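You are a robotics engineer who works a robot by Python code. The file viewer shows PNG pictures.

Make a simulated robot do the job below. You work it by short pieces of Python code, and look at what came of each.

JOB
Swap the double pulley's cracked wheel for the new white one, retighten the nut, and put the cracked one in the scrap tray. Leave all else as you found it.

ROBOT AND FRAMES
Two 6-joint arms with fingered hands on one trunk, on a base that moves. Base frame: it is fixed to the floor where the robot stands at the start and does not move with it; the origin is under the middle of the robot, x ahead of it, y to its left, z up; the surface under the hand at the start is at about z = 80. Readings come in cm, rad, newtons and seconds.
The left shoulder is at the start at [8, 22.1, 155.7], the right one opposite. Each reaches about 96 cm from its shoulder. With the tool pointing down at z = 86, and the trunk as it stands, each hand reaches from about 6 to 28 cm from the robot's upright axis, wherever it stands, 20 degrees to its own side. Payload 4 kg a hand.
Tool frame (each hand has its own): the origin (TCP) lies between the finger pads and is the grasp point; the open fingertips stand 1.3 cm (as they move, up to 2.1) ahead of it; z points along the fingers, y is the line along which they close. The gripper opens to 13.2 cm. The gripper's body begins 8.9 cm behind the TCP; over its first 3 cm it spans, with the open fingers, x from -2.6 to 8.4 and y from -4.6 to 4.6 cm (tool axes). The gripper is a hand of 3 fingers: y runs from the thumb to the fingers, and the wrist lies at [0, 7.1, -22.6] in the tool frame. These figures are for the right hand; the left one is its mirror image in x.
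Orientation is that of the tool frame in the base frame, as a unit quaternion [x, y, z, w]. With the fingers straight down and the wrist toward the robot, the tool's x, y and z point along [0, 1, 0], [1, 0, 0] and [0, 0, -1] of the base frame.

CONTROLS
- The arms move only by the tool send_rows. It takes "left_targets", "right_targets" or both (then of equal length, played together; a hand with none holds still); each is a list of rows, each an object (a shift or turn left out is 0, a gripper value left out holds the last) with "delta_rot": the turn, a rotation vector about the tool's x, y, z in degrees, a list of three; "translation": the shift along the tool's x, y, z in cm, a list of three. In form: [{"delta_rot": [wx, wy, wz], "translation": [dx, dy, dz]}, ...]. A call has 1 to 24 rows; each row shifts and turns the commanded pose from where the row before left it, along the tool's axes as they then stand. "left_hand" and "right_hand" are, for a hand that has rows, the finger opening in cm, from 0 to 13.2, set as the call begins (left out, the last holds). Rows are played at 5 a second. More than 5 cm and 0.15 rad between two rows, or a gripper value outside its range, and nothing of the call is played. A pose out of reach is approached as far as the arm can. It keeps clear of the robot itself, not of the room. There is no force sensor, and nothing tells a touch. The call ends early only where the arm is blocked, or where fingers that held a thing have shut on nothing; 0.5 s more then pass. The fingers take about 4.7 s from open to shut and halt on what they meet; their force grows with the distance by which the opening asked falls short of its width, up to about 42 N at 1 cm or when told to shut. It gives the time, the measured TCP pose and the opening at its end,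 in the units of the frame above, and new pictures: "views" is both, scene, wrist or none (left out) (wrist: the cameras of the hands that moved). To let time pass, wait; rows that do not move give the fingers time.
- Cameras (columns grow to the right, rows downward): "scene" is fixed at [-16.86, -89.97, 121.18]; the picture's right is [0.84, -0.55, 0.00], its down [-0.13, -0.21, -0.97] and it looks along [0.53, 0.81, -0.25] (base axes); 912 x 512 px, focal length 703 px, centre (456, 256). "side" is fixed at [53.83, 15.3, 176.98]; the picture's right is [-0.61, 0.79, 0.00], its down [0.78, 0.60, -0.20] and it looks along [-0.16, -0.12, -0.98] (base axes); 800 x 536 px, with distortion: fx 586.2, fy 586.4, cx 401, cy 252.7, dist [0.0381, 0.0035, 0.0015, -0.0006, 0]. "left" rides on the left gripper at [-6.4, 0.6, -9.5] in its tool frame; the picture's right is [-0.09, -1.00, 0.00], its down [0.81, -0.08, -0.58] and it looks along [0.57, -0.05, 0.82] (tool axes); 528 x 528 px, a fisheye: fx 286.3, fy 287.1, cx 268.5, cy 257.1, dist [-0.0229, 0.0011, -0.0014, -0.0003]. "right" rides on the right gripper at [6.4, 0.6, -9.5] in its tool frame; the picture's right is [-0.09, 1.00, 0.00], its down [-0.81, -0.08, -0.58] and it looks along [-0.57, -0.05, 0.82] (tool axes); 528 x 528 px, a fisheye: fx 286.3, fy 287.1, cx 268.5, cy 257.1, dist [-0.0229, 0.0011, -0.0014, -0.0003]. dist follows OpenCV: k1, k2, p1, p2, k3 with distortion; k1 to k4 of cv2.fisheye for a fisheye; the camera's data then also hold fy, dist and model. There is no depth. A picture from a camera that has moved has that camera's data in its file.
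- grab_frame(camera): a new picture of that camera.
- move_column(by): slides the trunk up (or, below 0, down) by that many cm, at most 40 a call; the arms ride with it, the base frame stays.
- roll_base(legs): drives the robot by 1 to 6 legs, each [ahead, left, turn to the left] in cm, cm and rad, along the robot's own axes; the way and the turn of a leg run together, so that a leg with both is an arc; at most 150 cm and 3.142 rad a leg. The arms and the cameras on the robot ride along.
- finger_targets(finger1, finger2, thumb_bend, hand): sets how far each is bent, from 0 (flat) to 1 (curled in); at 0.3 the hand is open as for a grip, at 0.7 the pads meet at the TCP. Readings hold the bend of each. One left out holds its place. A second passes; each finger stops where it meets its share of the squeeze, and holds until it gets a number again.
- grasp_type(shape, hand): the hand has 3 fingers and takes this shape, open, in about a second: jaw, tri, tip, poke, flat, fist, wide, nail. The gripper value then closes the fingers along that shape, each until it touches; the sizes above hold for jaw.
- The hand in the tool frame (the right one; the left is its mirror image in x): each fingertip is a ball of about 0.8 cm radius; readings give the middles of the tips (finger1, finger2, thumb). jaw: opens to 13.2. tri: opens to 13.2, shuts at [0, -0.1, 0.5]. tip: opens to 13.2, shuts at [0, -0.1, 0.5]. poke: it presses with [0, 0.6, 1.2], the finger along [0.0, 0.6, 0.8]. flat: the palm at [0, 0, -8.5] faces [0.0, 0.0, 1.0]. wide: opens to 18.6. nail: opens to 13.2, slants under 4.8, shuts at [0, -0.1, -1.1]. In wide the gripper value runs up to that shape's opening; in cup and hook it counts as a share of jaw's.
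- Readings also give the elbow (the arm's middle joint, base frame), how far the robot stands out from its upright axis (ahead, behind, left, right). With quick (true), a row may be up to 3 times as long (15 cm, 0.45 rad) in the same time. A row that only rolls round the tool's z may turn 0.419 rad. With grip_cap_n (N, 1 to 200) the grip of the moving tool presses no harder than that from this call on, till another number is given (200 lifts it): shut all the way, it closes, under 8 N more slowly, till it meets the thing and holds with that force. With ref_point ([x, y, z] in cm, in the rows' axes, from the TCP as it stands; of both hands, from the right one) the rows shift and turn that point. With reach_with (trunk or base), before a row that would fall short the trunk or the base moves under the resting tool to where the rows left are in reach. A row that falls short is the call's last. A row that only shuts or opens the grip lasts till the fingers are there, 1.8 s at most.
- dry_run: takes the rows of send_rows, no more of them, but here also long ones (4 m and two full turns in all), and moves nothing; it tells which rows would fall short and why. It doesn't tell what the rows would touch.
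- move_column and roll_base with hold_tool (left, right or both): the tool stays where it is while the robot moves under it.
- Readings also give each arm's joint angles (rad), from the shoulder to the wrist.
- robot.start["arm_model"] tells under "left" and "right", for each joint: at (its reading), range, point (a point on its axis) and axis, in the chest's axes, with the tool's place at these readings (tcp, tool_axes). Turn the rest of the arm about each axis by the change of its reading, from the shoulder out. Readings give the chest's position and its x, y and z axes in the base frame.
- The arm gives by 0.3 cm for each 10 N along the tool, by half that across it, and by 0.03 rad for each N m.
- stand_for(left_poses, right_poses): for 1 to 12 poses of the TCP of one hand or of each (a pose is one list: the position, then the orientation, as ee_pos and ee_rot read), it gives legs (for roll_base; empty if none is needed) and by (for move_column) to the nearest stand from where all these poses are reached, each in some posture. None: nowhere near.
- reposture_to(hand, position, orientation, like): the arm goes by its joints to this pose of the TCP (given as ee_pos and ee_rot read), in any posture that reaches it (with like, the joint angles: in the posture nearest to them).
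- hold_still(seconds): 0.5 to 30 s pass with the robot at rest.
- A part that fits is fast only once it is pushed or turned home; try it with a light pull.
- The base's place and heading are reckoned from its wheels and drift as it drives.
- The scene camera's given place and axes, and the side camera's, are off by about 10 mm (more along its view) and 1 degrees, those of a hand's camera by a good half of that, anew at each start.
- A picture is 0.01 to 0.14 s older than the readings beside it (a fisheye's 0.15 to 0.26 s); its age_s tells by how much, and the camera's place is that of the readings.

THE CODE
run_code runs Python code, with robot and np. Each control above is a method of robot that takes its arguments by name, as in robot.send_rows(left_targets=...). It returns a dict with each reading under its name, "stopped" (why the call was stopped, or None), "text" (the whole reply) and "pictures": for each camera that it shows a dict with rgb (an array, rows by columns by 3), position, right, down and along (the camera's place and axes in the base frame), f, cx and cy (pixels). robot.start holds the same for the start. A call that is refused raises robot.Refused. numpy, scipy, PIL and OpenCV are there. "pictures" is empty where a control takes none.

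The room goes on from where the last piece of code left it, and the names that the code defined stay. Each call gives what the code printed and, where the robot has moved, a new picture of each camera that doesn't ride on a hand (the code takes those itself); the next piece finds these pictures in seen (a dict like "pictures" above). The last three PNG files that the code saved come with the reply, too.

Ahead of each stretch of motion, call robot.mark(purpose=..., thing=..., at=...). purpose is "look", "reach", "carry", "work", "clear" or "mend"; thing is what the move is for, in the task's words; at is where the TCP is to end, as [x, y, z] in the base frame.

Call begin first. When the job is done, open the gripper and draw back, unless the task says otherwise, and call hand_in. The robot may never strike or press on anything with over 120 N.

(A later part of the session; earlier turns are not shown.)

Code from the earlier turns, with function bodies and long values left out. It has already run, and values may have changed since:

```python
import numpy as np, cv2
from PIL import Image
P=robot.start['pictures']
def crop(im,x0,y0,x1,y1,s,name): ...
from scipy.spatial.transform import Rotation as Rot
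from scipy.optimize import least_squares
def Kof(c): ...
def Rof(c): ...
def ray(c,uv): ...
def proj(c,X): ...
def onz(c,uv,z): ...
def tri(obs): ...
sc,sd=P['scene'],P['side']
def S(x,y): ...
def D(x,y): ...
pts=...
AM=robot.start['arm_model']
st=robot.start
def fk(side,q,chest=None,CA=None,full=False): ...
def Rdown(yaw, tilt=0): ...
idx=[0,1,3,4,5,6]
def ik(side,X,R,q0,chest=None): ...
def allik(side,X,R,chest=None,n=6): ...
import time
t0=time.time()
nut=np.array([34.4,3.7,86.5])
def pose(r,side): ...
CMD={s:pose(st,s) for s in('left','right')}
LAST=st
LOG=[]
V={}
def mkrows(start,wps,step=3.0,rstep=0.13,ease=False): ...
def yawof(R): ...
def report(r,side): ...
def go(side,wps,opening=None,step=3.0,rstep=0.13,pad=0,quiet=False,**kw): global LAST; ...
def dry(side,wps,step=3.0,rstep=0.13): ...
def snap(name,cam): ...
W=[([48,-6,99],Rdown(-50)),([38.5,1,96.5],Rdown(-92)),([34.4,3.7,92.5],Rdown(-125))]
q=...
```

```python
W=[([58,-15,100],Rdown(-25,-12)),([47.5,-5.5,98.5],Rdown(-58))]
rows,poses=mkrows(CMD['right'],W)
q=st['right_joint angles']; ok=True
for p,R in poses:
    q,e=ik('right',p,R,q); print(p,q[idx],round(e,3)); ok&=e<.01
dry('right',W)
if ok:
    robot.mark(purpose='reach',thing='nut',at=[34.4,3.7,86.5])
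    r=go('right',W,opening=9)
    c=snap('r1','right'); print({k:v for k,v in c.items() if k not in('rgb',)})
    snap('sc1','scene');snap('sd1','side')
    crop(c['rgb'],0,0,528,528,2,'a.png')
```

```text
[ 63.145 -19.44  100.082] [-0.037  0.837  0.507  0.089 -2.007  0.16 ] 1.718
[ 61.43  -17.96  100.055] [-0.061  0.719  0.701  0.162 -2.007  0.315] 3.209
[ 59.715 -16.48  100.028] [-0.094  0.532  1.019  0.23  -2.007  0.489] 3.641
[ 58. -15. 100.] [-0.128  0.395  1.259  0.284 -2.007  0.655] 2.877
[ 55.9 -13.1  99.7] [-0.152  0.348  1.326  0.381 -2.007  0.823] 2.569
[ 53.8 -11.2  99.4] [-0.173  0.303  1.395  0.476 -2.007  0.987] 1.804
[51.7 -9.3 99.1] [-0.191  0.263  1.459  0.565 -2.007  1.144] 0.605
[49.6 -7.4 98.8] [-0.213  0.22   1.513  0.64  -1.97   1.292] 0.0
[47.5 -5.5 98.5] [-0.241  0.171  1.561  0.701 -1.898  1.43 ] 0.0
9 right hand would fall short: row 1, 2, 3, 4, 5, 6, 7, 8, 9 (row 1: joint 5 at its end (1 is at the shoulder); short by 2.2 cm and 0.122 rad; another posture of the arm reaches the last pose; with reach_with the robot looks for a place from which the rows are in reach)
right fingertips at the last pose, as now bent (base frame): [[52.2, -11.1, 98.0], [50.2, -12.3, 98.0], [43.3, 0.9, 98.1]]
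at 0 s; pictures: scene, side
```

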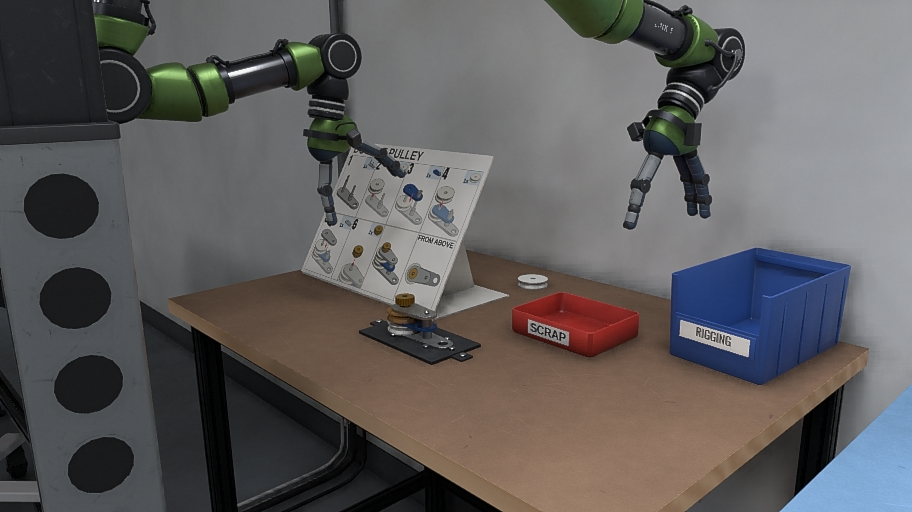

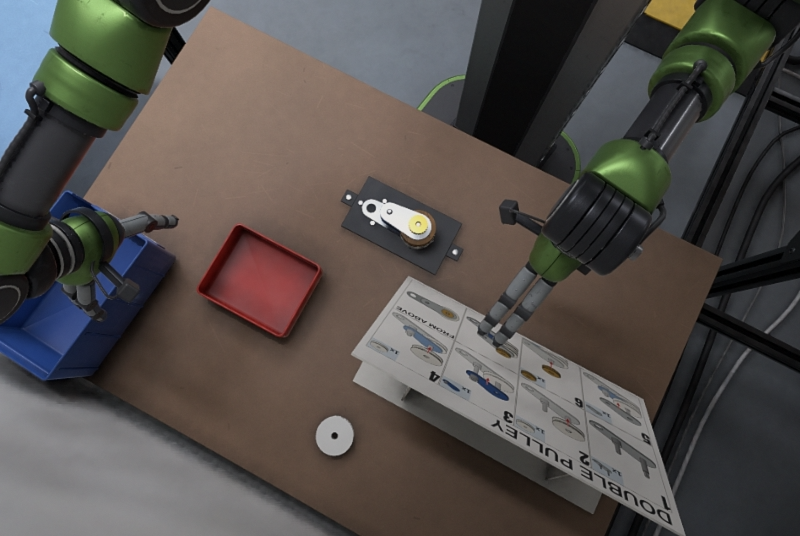

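```python
def jpath(side,X,R,step=3.5,rstep=0.13,start=None,q0=None,chest=None,show=True):
    chest=np.array(LAST['chest position']) if chest is None else chest
    p0,R0=CMD[side] if start is None else start
    q0=np.array(LAST[side+'_joint angles']) if q0 is None else q0
    q1,e=ik(side,np.array(X,float),R,q0,chest); assert e<.02,(e,q1)
    pf,Rf=fk(side,q0,chest); dp=p0-pf; dr=Rot.from_matrix(R0@Rf.T).as_rotvec()
    ts=np.linspace(0,1,101); ps=[]
    for t in ts:
        p,Q=fk(side,q0+(q1-q0)*t,chest); ps.append((p+dp*(1-t),Rot.from_matrix(Rot.from_rotvec(dr*(1-t)).as_matrix()@Q).as_matrix()))
    ps[-1]=(np.array(X,float),R)
    L=np.r_[0,np.cumsum([max(np.linalg.norm(b[0]-a[0])/step,Rot.from_matrix(a[1].T@b[1]).magnitude()/rstep) for a,b in zip(ps,ps[1:])])]
    n=int(np.ceil(L[-1])); out=[ps[int(np.argmin(abs(L-L[-1]*i/n)))] for i in range(1,n+1)]
    if show:
        print('goal q',q1)
        for p,Q in out: print('  ',p,'yaw %.0f'%yawof(Q),'z',Q[:,2])
    return out
W=jpath('right',[47,-5,98.5],Rdown(-62))
rows,poses=mkrows(CMD['right'],W,4.9,.149)
d=robot.dry_run(right_targets=rows);print(len(rows),d['text'],{k:v for k,v in d.items() if k not in('text','pictures')})
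```

```text
goal q [-0.252  0.149  0.     1.59   0.708 -1.851  1.498]
   [ 64.864 -19.295  98.863] yaw -6 z [ 0.049 -0.025 -0.998]
   [ 64.443 -17.665  97.867] yaw -13 z [ 0.088 -0.048 -0.995]
   [ 63.598 -16.033  97.11 ] yaw -19 z [ 0.115 -0.066 -0.991]
   [ 62.336 -14.402  96.583] yaw -26 z [ 0.13  -0.079 -0.988]
   [ 60.483 -12.614  96.266] yaw -33 z [ 0.133 -0.086 -0.987]
   [ 58.166 -10.839  96.229] yaw -40 z [ 0.123 -0.083 -0.989]
   [55.68  -9.245 96.45 ] yaw -46 z [ 0.103 -0.073 -0.992]
   [52.857 -7.682 96.928] yaw -52 z [ 0.074 -0.054 -0.996]
   [49.719 -6.166 97.682] yaw -58 z [ 0.036 -0.027 -0.999]
   [47.  -5.  98.5] yaw -62 z [ 0.  0. -1.]
10 every row is in reach
right fingertips at the last pose, as now bent (base frame): [[51.3, -10.9, 98.0], [49.2, -12.0, 98.0], [43.2, 1.7, 98.1]] {'stopped': None, 'every row is in reach': '', 'right fingertips at the last pose, as now bent (base frame)': [[51.3, -10.9, 98.0], [49.2, -12.0, 98.0], [43.2, 1.7, 98.1]]}
at 0 s; pictures: scene, side
```

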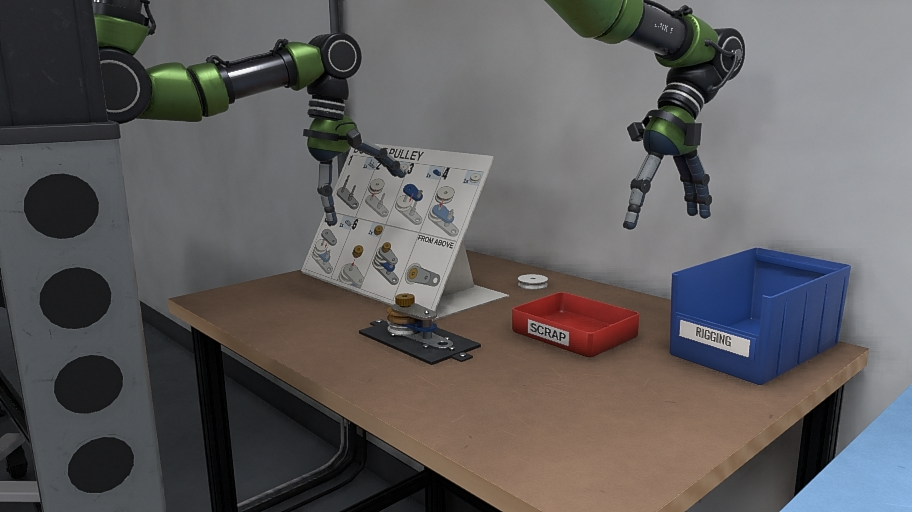

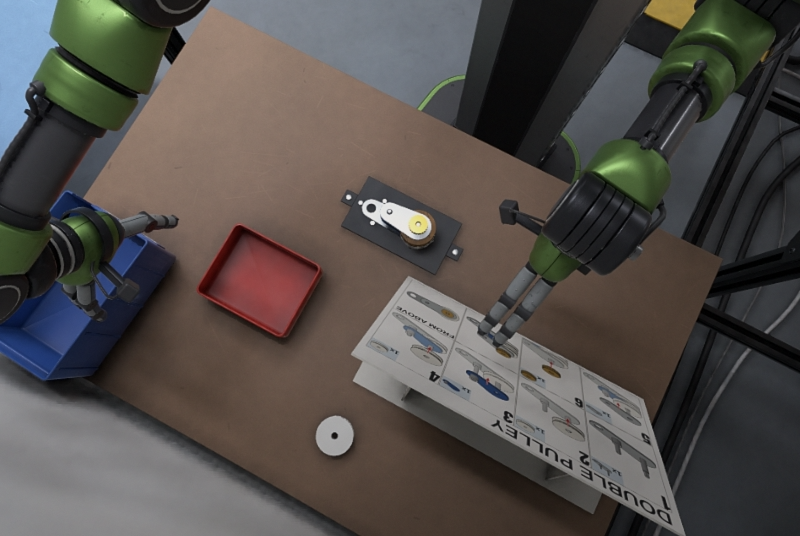

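```python
b1=tri([(sc,np.array([672,272])),(P['right'],np.array([457,489])/2)]);b2=tri([(sc,np.array([756,248])),(P['right'],np.array([995,408])/2)])
print(b1,b2)
if max(b1[0][2],b2[0][2])<95:
    robot.mark(purpose='reach',thing='nut',at=[34.4,3.7,86.5])
    r=go('right',W,opening=9,step=4.9,rstep=.149)
    c=snap('r1','right'); print({k:v for k,v in c.items() if k not in('rgb',)})
    snap('sc1','scene');snap('sd1','side')
    crop(c['rgb'],0,0,528,528,2,'a.png')
```

```text
(array([ 62.253, -24.687,  93.902]), [array([-4. ,  0.9]), array([6.2, 5.8])]) (array([ 83.932, -23.146,  93.647]), [array([-5.2,  4.7]), array([8.2, 9.9])])
right t 2.6 stopped None pos [46.78 -4.95 98.42] yaw -62.1 err [-0.22  0.05 -0.08] [-0.084 -0.139 -0.094] open 9.09 bend [0.43, 0.43, 0.43]
   tips [[1.19, 5.27, 0.49], [-1.15, 5.33, 0.39], [0.01, -5.39, 0.42]] q [-0.257, 0.136, 0.0, 1.606, 0.705, -1.848, 1.499] chest [0.21, 0.07, 155.65]
{'position': array([ 52.5 ,  -2.45, 107.95]), 'right': array([ 0.386, -0.922,  0.002]), 'down': array([-0.756, -0.315,  0.574]), 'along': array([-0.528, -0.223, -0.819]), 'f': 286.3, 'cx': 268.5, 'cy': 257.1, 'fy': 287.1, 'dist': array([-0.023,  0.001, -0.001, -0.   ]), 'model': 'fisheye', 'age_s': 0.205, 'cam': 'right', 'read': {'stopped': None, 'text': "clock: 2.6\nleft_ee_pos: [37.0, 22.1, 100.25]\nleft_ee_rot: [0.686, 0.685, 0.175, 0.174]\nleft_opening: 13.2\nleft_shape: jaw\nleft_bend: [0.3, 0.3, 0.3]\nleft_fingertips: [[-1.24, 7.43, 0.45], [1.22, 7.44, 0.51], [0.03, -7.46, 0.38]]\nleft_joint angles: [-0.002, -0.367, 0.0, 2.168, -0.002, -1.998, 0.0]\nleft_elbow: [-1.96, 22.13, 119.06]\nright_ee_pos: [46.78, -4.95, 98.42]\nright_ee_rot: [0.97, 0.241, 0.001, 0.001]\nright_opening: 9.09\nright_shape: jaw\nright_bend: [0.43, 0.43, 0.43]\nright_fingertips: [[1.19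, 5.27, 0.49], [-1.15, 5.33, 0.39], [0.01, -5.39, 0.42]]\nright_joint angles: [-0.257, 0.136, 0.0, 1.606, 0.705, -1.848, 1.499]\nright_elbow: [16.44, -19.67, 119.02]\nright joints allow a turn about the tool's z of: [1.396, -0.175]\ntrunk travel left (down, up): [-80.9, 3.1]\nrobot x, y, heading: [0.08, -0.05, -0.0]\nstands out: [55.8, 29.0, 29.3, 30.8]\nchest position: [0.21, 0.07, 155.65]\nchest axes: [[1.0, 0.0, -0.0013], [0.0, 1.0, -0.0002], [0.0013, 0.0002, 1.0]]", 'clock': 2.6, 'left_ee_pos': [37.0, 22.1, 100.25], 'left_ee_rot': [0.686, 0.685, 0.175, 0.174], 'left_opening': 13.2, 'left_shape': 'jaw', 'left_bend': [0.3, 0.3, 0.3], 'left_fingertips': [[-1.24, 7.43, 0.45], [1.22, 7.44, 0.51], [0.03, -7.46, 0.38]], 'left_joint angles': [-0.002, -0.367, 0.0, 2.168, -0.002, -1.998, 0.0], 'left_elbow': [-1.96, 22.13, 119.06], 'right_ee_pos': [46.78, -4.95, 98.42], 'right_ee_rot': [0.97, 0.241, 0.001, 0.001], 'right_opening': 9.09, 'right_shape': 'jaw', 'right_bend': [0.43, 0.43, 0.43], 'right_fingertips': [[1.19, 5.27, 0.49], [-1.15, 5.33, 0.39], [0.01, -5.39, 0.42]], 'right_joint angles': [-0.257, 0.136, 0.0, 1.606, 0.705, -1.848, 1.499], 'right_elbow': [16.44, -19.67, 119.02], "right joints allow a turn about the tool's z of": [1.396, -0.175], 'trunk travel left (down, up)': [-80.9, 3.1], 'robot x, y, heading': [0.08, -0.05, -0.0], 'stands out': [55.8, 29.0, 29.3, 30.8], 'chest position': [0.21, 0.07, 155.65], 'chest axes': [[1.0, 0.0, -0.0013], [0.0, 1.0, -0.0002], [0.0013, 0.0002, 1.0]]}}
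at 3 s; pictures: scene, side, a.png
```

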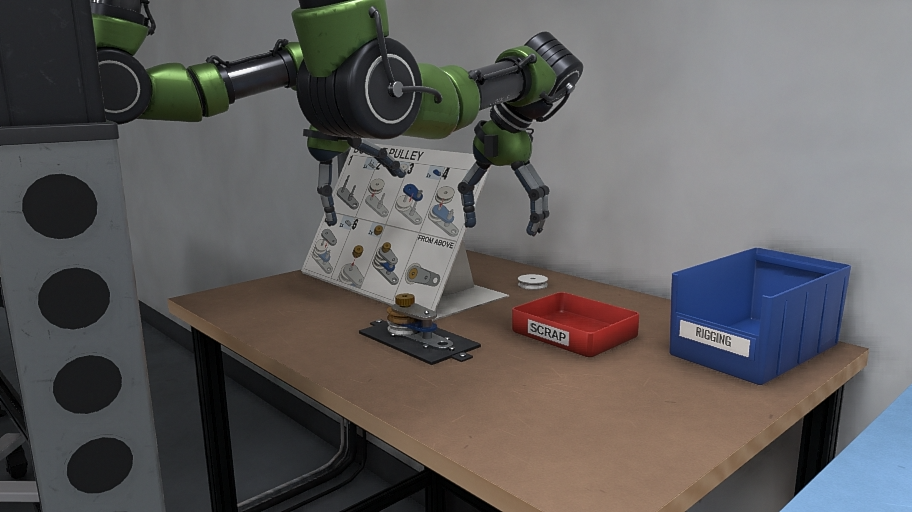

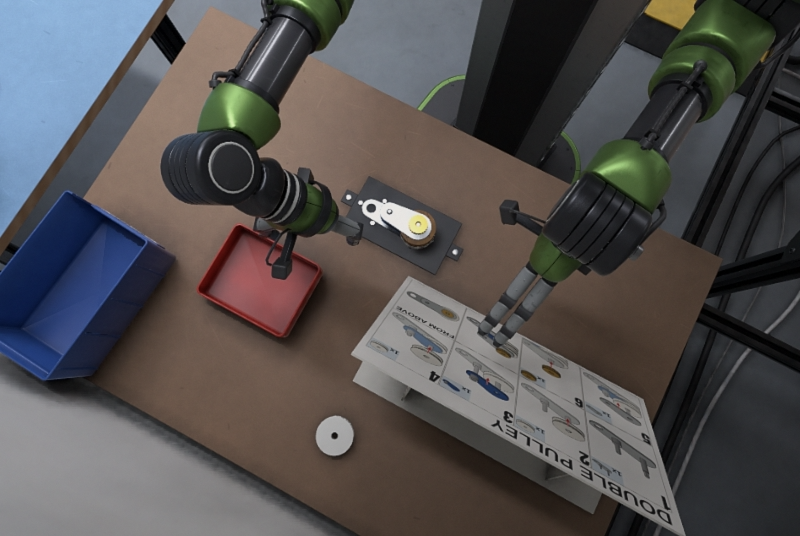

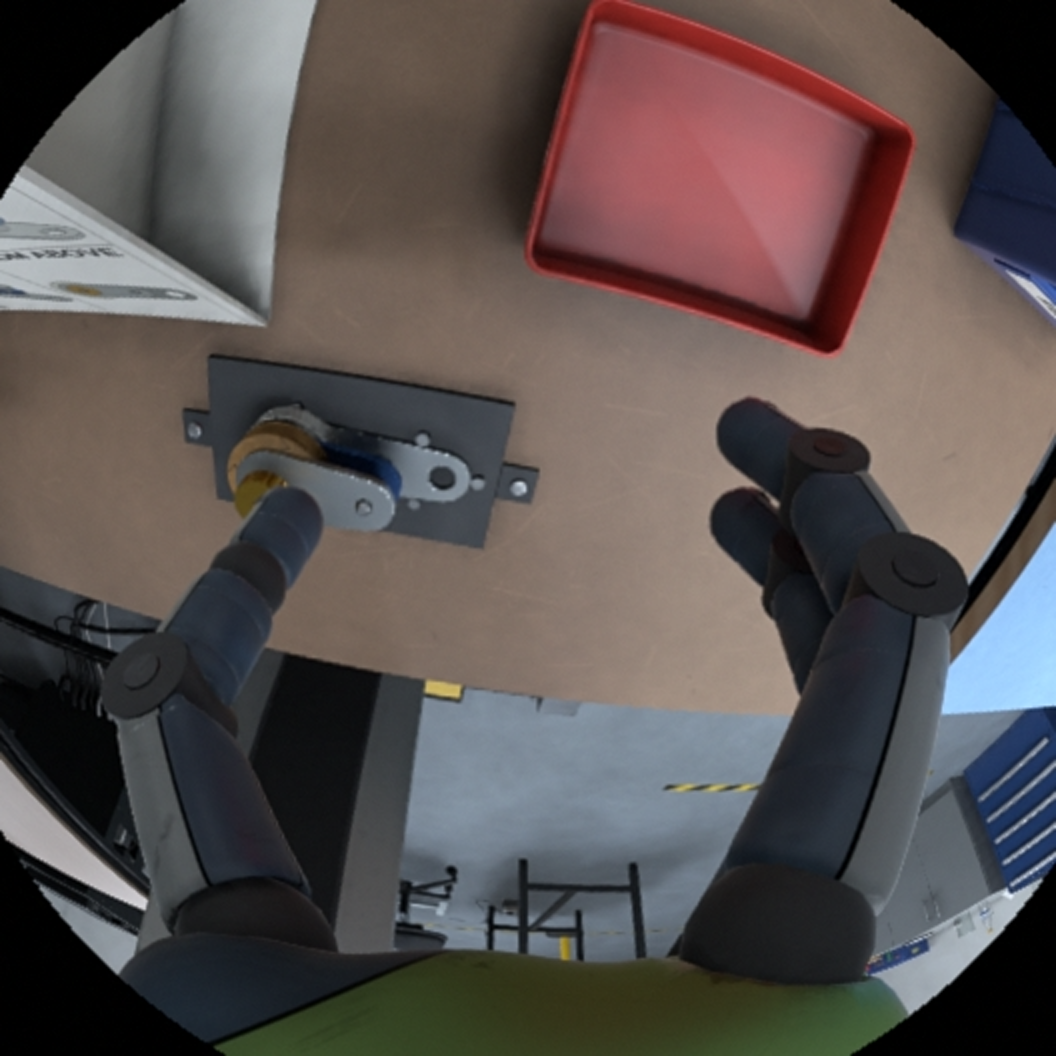

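```python
r=go('right',[([38.5,1.2,95.5],Rdown(-97))],opening=7)
snap('r2','right');snap('sc2','scene');snap('sd2','side')
r=go('right',[([34.4,3.7,91.5],Rdown(-125))],opening=5.5)
snap('r3','right');snap('sc3','scene');snap('sd3','side')
crop(V['r2']['rgb'],0,0,528,528,2,'a.png');crop(V['r3']['rgb'],0,0,528,528,2,'b.png')
Image.fromarray(np.clip(128+2*(V['sc1']['rgb'].astype(int)-sc['rgb']),0,255).astype('uint8')).save('c.png')
```

```text
right t 4.2 stopped None pos [38.25  1.32 95.46] yaw -97.1 err [-0.25  0.12 -0.04] [ 0.208 -0.357 -0.11 ] open 6.91 bend [0.49, 0.49, 0.49]
   tips [[1.18, 4.33, 0.55], [-1.19, 4.31, 0.49], [-0.01, -4.42, 0.39]] q [-0.506, -0.127, 0.0, 1.81, 0.576, -1.269, 2.142] chest [0.17, 0.07, 155.6]
right t 6.0 stopped None pos [34.26  3.83 91.52] yaw -124.9 err [-0.14  0.13  0.02] [ 0.184 -0.178  0.087] open 5.45 bend [0.53, 0.53, 0.54]
   tips [[1.18, 3.55, 0.48], [-1.11, 3.48, 0.5], [0.0, -3.63, 0.37]] q [-0.735, -0.216, 0.0, 1.777, 0.19, -0.881, 2.845] chest [0.16, 0.07, 155.6]
at 6 s; pictures: scene, side, a.png, b.png, c.png
```

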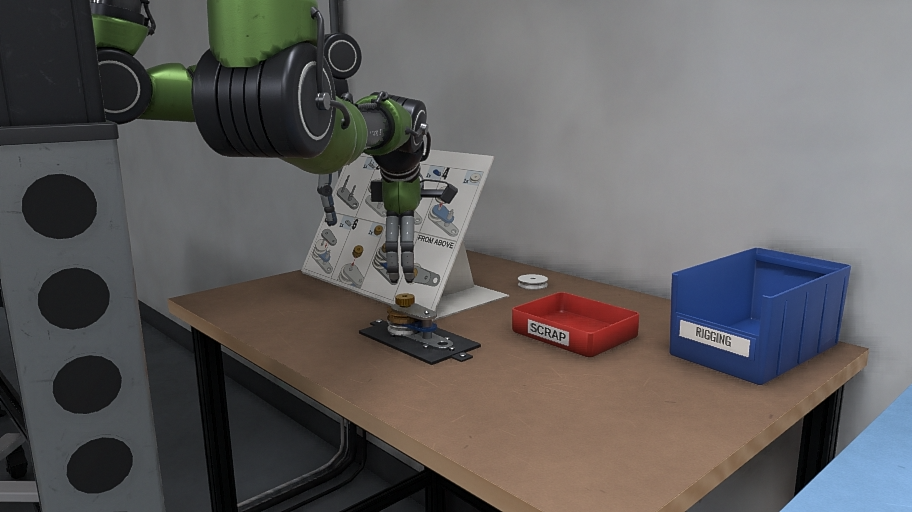

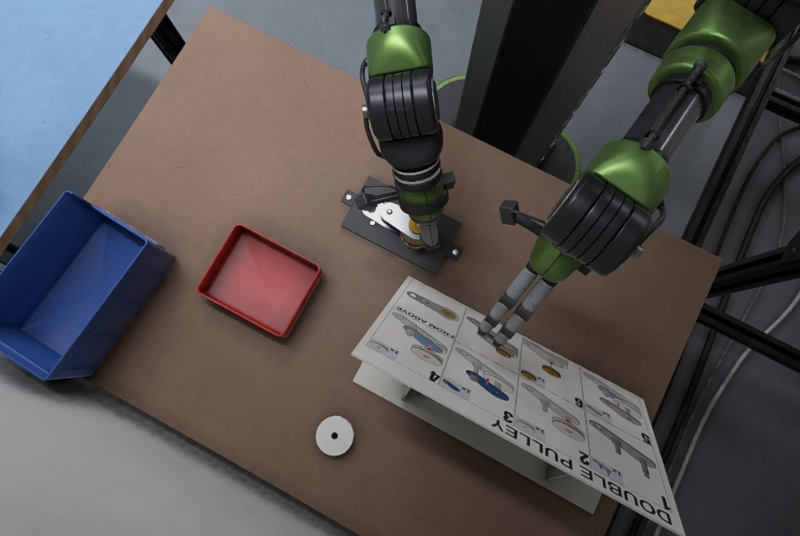

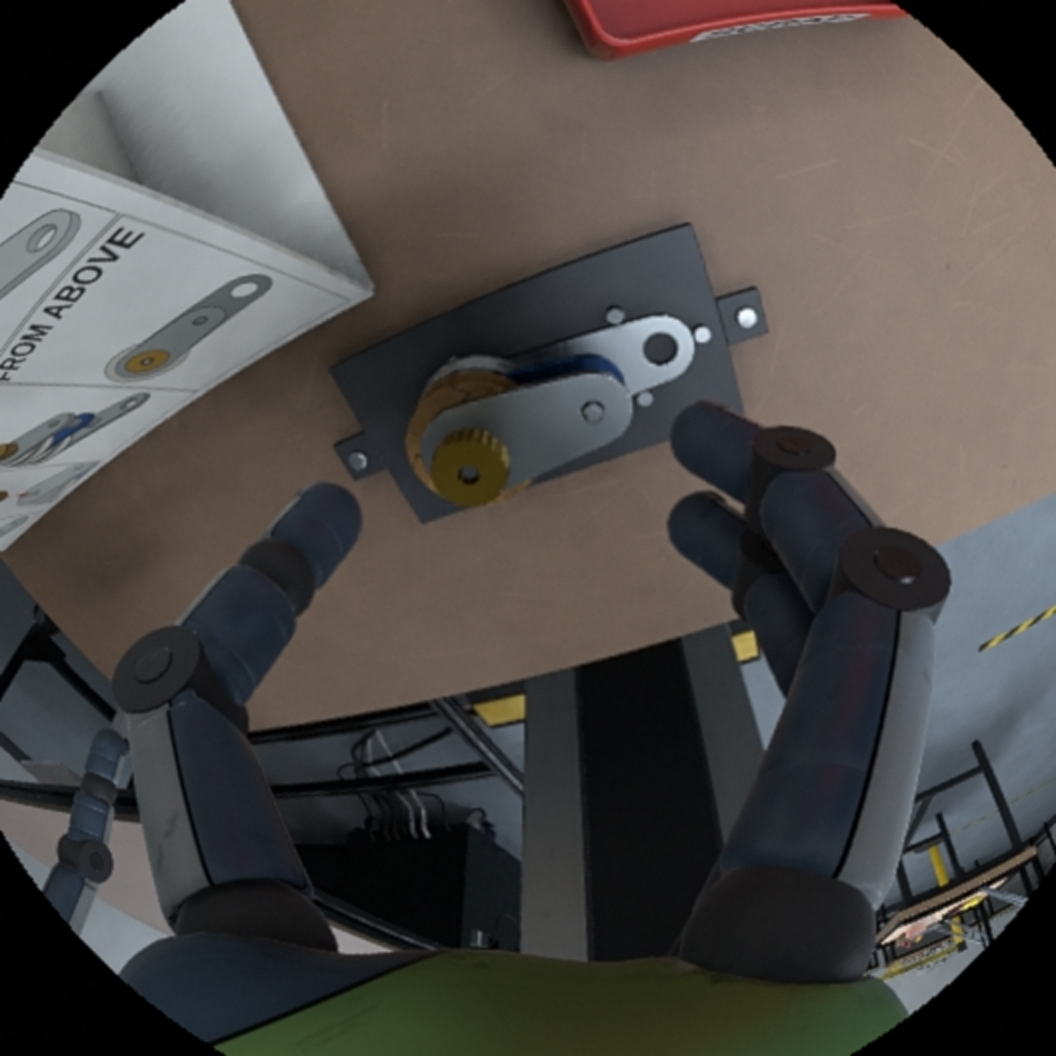

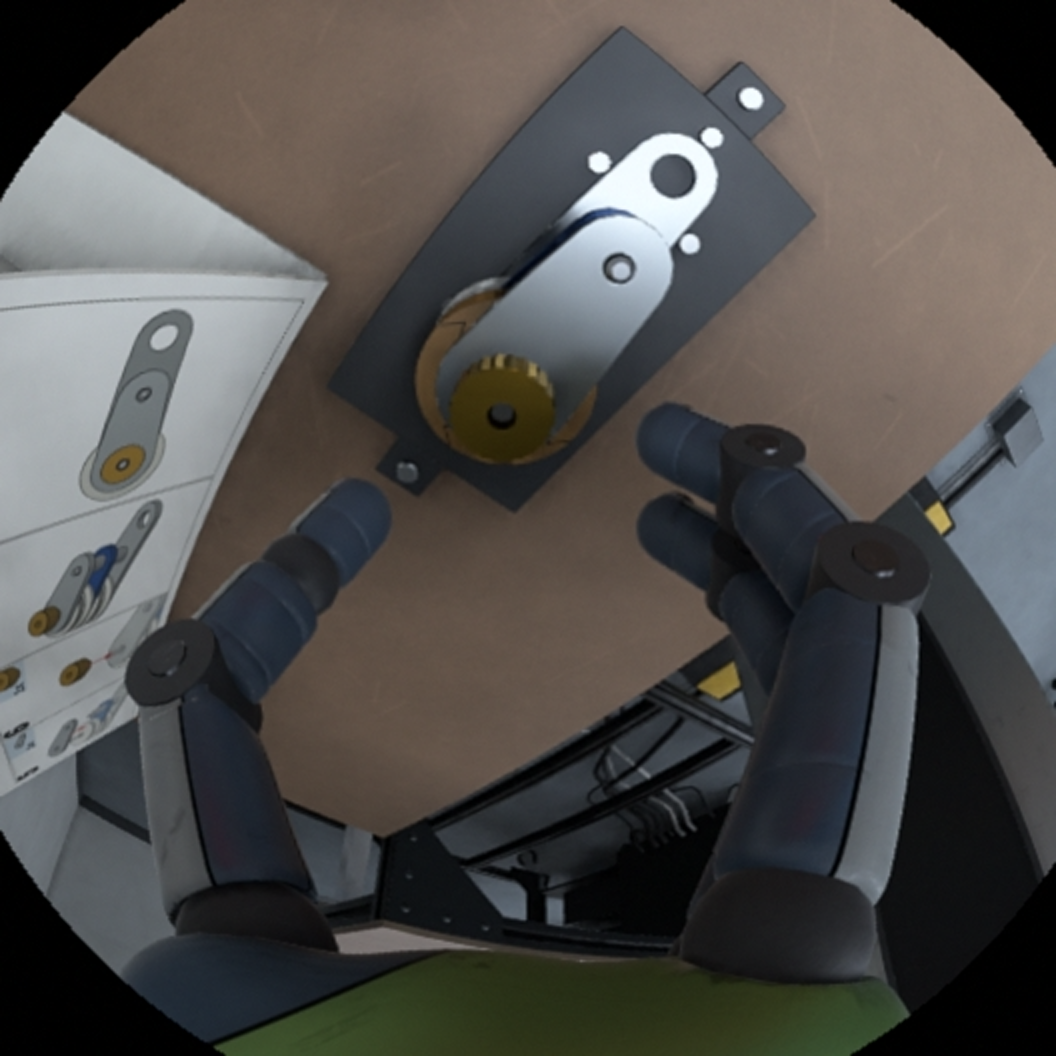

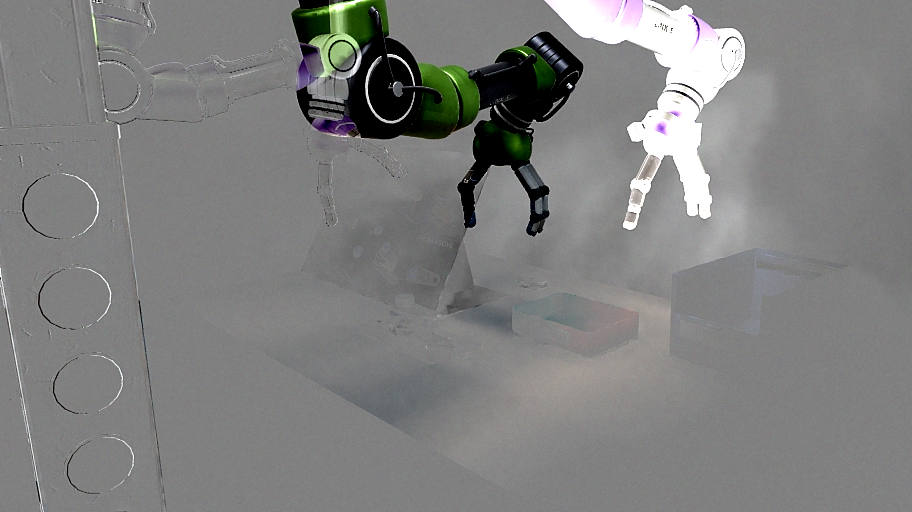

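```python
H=lambda x,y:np.array([(x+.5)/2-.5,(y+.5)/2-.5])
OBS={'r1':dict(screwR=H(519,488),screwL=H(194,431),eye=H(443,478),pin=H(364,508),pegA=H(423,439),pegB=H(478,483),pegC=H(414,504),c2=H(515,403),c1=H(483,548),c4=H(209,356)),
'r2':dict(screwR=H(747,317),screwL=H(358,461),eye=H(660,348),pin=H(593,411),pegA=H(615,316),pegB=H(702,335),pegC=H(645,399),nut=H(469,474),c2=H(691,224),c4=H(330,370),c3=H(423,523)),
'r3':dict(screwR=H(751,98),screwL=H(407,471),eye=H(673,175),pin=H(620,269),pegA=H(599,162),pegB=H(712,137),pegC=H(690,244),nut=H(501,415),c2=H(622,27),c1=H(816,214),c4=H(327,386),c3=H(515,513)),
'right0':dict(screwR=H(63,217),eye=H(41,165),c2=H(107,158),c1=H(21,237)),
'left0':dict(screwL=H(833,134),c4=H(730,102),c3=H(933,126)),
'side0':dict(nut=D(706,472),pin=D(477,370),eye=D(331,345),screwR=D(148,257),screwL=D(1000,695),c1=D(313,88),c2=D(90,485),c3=D(1057,467),c4=D(842,876),pegA=D(339,463),pegB=D(244,301),pegC=D(437,288)),
'scene0':dict(nut=S(480,167),pin=S(653,290),eye=S(783,547),screwR=S(941,634),screwL=S(268,367),c1=S(695,697),c2=S(1087,553),c3=S(113,445),pegA=S(818,503),pegB=S(856,583),pegC=S(645,567))}
def sheet(items,name,h=12,s=6,cols=8):
    T=[]
    for v,k,uv in items:
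        im=cv2.copyMakeBorder(V[v]['rgb'],h+2,h+2,h+2,h+2,cv2.BORDER_CONSTANT)
        M=np.array([[1/s,0,uv[0]+2+.5/s],[0,1/s,uv[1]+2+.5/s]])
        t=cv2.warpAffine(im,M,(2*h*s,2*h*s),flags=cv2.INTER_CUBIC|cv2.WARP_INVERSE_MAP)
        t=(255*(t/255.)**.7).astype('uint8')
        cv2.drawMarker(t,(h*s,h*s),(255,0,0),cv2.MARKER_CROSS,10,1); cv2.putText(t,v+' '+k,(2,12),0,.42,(0,255,0),1); T.append(t)
    while len(T)%cols: T.append(T[0]*0)
    Image.fromarray(np.vstack([np.hstack(T[i:i+cols]) for i in range(0,len(T),cols)])).save(name)
sheet([(v,k,uv) for v in OBS for k,uv in OBS[v].items()],'a.png')
crop(V['r3']['rgb'],130,90,390,310,5,'b.png')
```

```text
at 6 s; pictures: a.png, b.png
```

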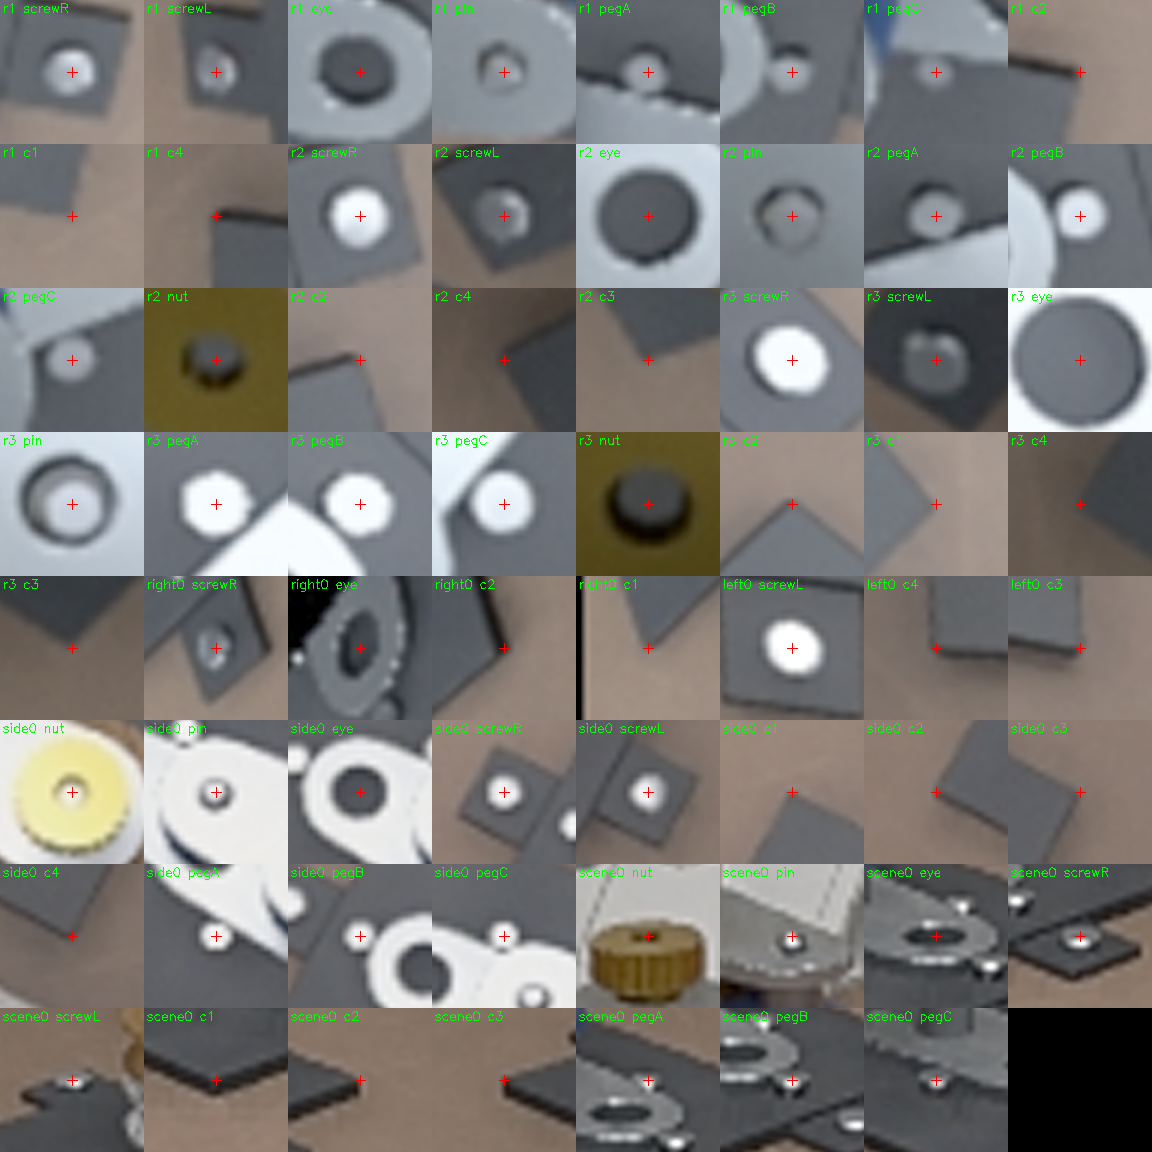

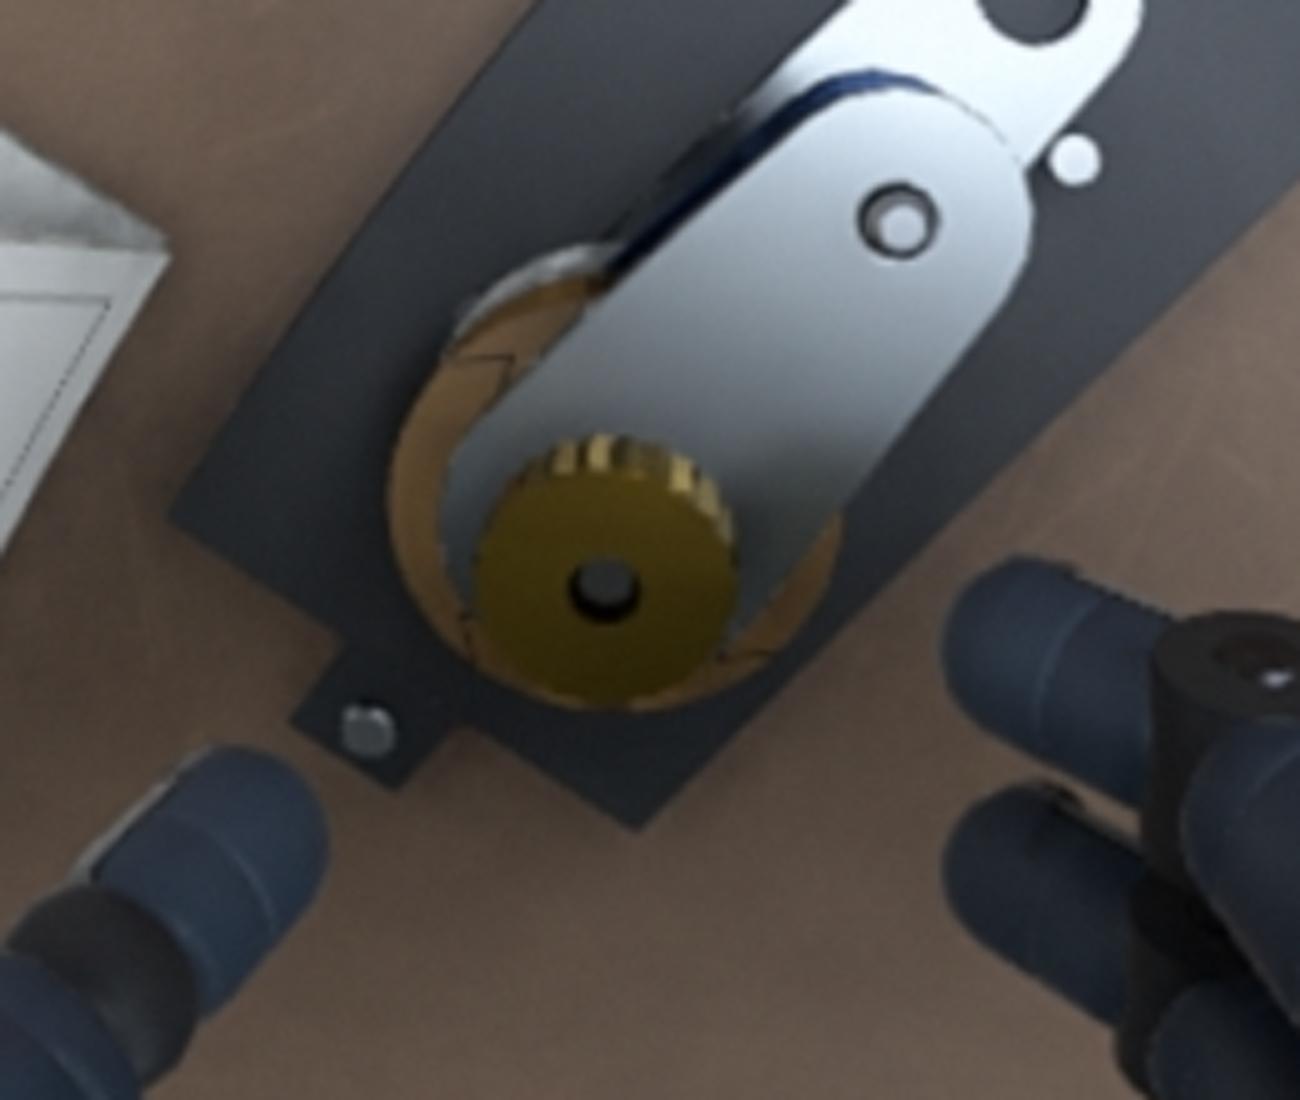

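```python
def adj(v,k,dx,dy): OBS[v][k]=OBS[v][k]+np.array([dx,dy])/6
for a in [('r1','screwR',-2,0),('r1','eye',-2,-2),('r1','pin',-2,0),('r1','pegA',-2,1),('r1','pegB',-2,1),('r1','c2',0,4),('r1','c4',-3,4),('r2','screwR',-1,0),('r2','pin',-1,3),('r2','pegC',-1,0),('r2','nut',-2,1),('r2','c2',0,1),('r3','nut',1,1),('r3','pin',2,3),('r3','pegB',-1,0),('r3','pegC',-1,-2),('r3','eye',0,1),('r3','c3',0,-2),('right0','c2',-4,1),('left0','c4',-5,1)]: adj(*a)
def camc(c,x,pd=None):
    R=Rof(c); U,_,Vt=np.linalg.svd(R); R=U@Vt; p=np.array(c['position'],float)
    p=p+R@x[:3]; R=R@Rot.from_rotvec(x[3:6]).as_matrix()
    if pd is not None:
        p=p+pd[:3]; R=Rot.from_rotvec(pd[3:]).as_matrix()@R
    d=dict(c); d.update(position=p,right=R[:,0],down=R[:,1],along=R[:,2]); return d
CAMS=['right','left','scene','side']; CAL={k:np.zeros(6) for k in CAMS}; PT={}; PD={}
TIPOBS=[]  # (view, side, tipindex, uv, sigma)
def tipw(v,side,i):
    r=V[v]['read']; p,R=pose(r,side); return p+R@np.array(r[side+'_fingertips'][i])
def BA(verbose=True,sp=0.03,sr=0.0015):
    global PT,PD
    names=sorted({k for v in OBS for k in OBS[v] if sum(k in OBS[w] for w in OBS)>1}); hv=[v for v in OBS if V[v]['cam'] in('left','right')]
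    X0=[PT[k] if k in PT else tri([(C(v),OBS[v][k]) for v in OBS if k in OBS[v]])[0] for k in names]
    x0=np.r_[np.concatenate([CAL[k] for k in CAMS]),np.ravel(X0),np.zeros(6*len(hv))]
    def un(x): return dict(zip(CAMS,x[:24].reshape(4,6))),dict(zip(names,x[24:24+3*len(names)].reshape(-1,3))),dict(zip(hv,x[24+3*len(names):].reshape(-1,6)))
    def f(x):
        cal,pt,pd=un(x); res=[]
        for v in OBS:
            ks=[k for k in OBS[v] if k in pt]; c=camc(V[v],cal[V[v]['cam']],pd.get(v))
            res.append(((proj(c,[pt[k] for k in ks])-np.array([OBS[v][k] for k in ks]))/.35).ravel())
        for v,s,i,uv,sg in TIPOBS: res.append((proj(camc(V[v],cal[V[v]['cam']]),tipw(v,s,i))-uv)/sg)
        for k in CAMS: res.append(cal[k]/(np.array([.4,.4,.5,.007,.007,.007])*(1 if k in('left','right') else 2)))
        for v in hv: res.append(pd[v]/np.array([sp]*3+[sr]*3))
        for g in (['c1','c2','c3','c4'],['pegA','pegB','pegC'],['screwL','screwR']):
            z=np.array([pt[k][2] for k in g]); res.append((z-z.mean())/.02)
        return np.concatenate(res)
    s=least_squares(f,x0,loss='soft_l1',f_scale=2.,x_scale='jac'); cal,PT,PD=un(s.x); CAL.update(cal)
    sg=np.sqrt(np.diag(np.linalg.inv(s.jac.T@s.jac))); sc_,sp_,_=un(sg)
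    if verbose:
        print('rms',np.sqrt(np.mean(s.fun**2)))
        for k in CAMS: print(k,cal[k][:3],np.degrees(cal[k][3:]),'+-',sc_[k][:3],np.degrees(sc_[k][3:]))
        for k in names: print(k,PT[k],sp_[k])
        for v in hv: print(v,PD[v][:3],np.degrees(PD[v][3:]),'maxres',max(np.abs(proj(C(v),PT[k])-OBS[v][k]).max() for k in OBS[v] if k in PT).round(2))
def C(v,usepd=True): return camc(V[v],CAL[V[v]['cam']],PD.get(v) if usepd else None)
BA()
def overlay(v,box,s,curves,name=None,gam=.75,usepd=True):
    x0,y0,x1,y1=box; im=cv2.resize(np.ascontiguousarray(V[v]['rgb'][y0:y1,x0:x1]),None,fx=s,fy=s,interpolation=cv2.INTER_CUBIC)
    im=(255*(im/255.)**gam).astype('uint8'); c=C(v,usepd)
    for cu in curves:
        for u in np.atleast_2d(proj(c,cu)):
            cv2.circle(im,(int(round((u[0]-x0+.5)*s-.5)),int(round((u[1]-y0+.5)*s-.5))),1,(255,0,0),-1)
    if name: Image.fromarray(im).save(name)
    return im
def circ(p,r,n=36,R=np.eye(3)):
    a=np.linspace(0,2*np.pi,n,endpoint=False); return np.array(p)+(r*np.c_[np.cos(a),np.sin(a),0*a])@R.T
def ball(v,p,r=.8,n=24):
    d=p-C(v)['position']; d/=np.linalg.norm(d); a=np.cross(d,[0.1,0,1]);a/=np.linalg.norm(a)
    return circ(p,r,n,np.array([a,np.cross(d,a),d]).T)
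overlay('r3',(130,170,390,310),5,[ball('r3',tipw('r3','right',i)) for i in range(3)],'a.png',usepd=False)
overlay('right0',(70,170,470,310),3,[ball('right0',tipw('right0','right',i)) for i in range(3)],'b.png',usepd=False)
Image.fromarray(np.vstack([overlay(v,b,8,[ball(v,tipw(v,'right',i),n=12) for i in range(3)]) for v,b in[('sc3',(350,250,470,290)),('sc1',(450,205,570,245)),('scene0',(610,195,730,235))]])).save('c.png')
```

```text
rms 0.6581986837118993
right [ 0.768 -0.313 -0.633] [-0.507  0.208 -0.048] +- [0.106 0.219 0.297] [0.171 0.208 0.177]
left [ 0.38  -0.104 -0.506] [-0.01   0.443 -0.066] +- [0.262 0.235 0.313] [0.355 0.398 0.342]
scene [0.213 0.587 0.727] [-0.344 -0.227  0.543] +- [0.542 0.556 0.65 ] [0.271 0.275 0.235]
side [ 0.328  0.138 -0.103] [-0.167 -0.041 -0.339] +- [0.549 0.539 0.492] [0.314 0.323 0.246]
c1 [31.496 -8.759 80.451] [0.13  0.118 0.388]
c2 [41.255 -6.992 80.443] [0.097 0.087 0.389]
c3 [28.382  8.937 80.448] [0.142 0.111 0.389]
c4 [38.111 10.649 80.458] [0.1   0.09  0.388]
eye [35.837 -4.755 81.027] [0.111 0.096 0.389]
nut [34.306  3.951 86.566] [0.113 0.09  0.379]
pegA [37.704 -2.982 80.936] [0.103 0.087 0.389]
pegB [36.172 -6.786 80.932] [0.112 0.1   0.389]
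pegC [33.425 -3.741 80.925] [0.118 0.101 0.389]
pin [35.202 -1.188 85.184] [0.112 0.091 0.383]
screwL [33.021 11.018 80.572] [0.122 0.103 0.391]
screwR [36.582 -9.116 80.576] [0.114 0.104 0.39 ]
r1 [ 0.008 -0.02  -0.003] [-0.204 -0.068 -0.003] maxres 0.47
r2 [0.02  0.004 0.018] [ 0.047 -0.051  0.061] maxres 0.57
r3 [-0.016  0.012 -0.027] [ 0.047  0.07  -0.02 ] maxres 0.51
right0 [-0.01   0.005  0.011] [ 0.023  0.105 -0.028] maxres 0.94
left0 [-0.002 -0.002  0.   ] [-0.007  0.013  0.011] maxres 0.23
at 6 s; pictures: a.png, b.png, c.png
```

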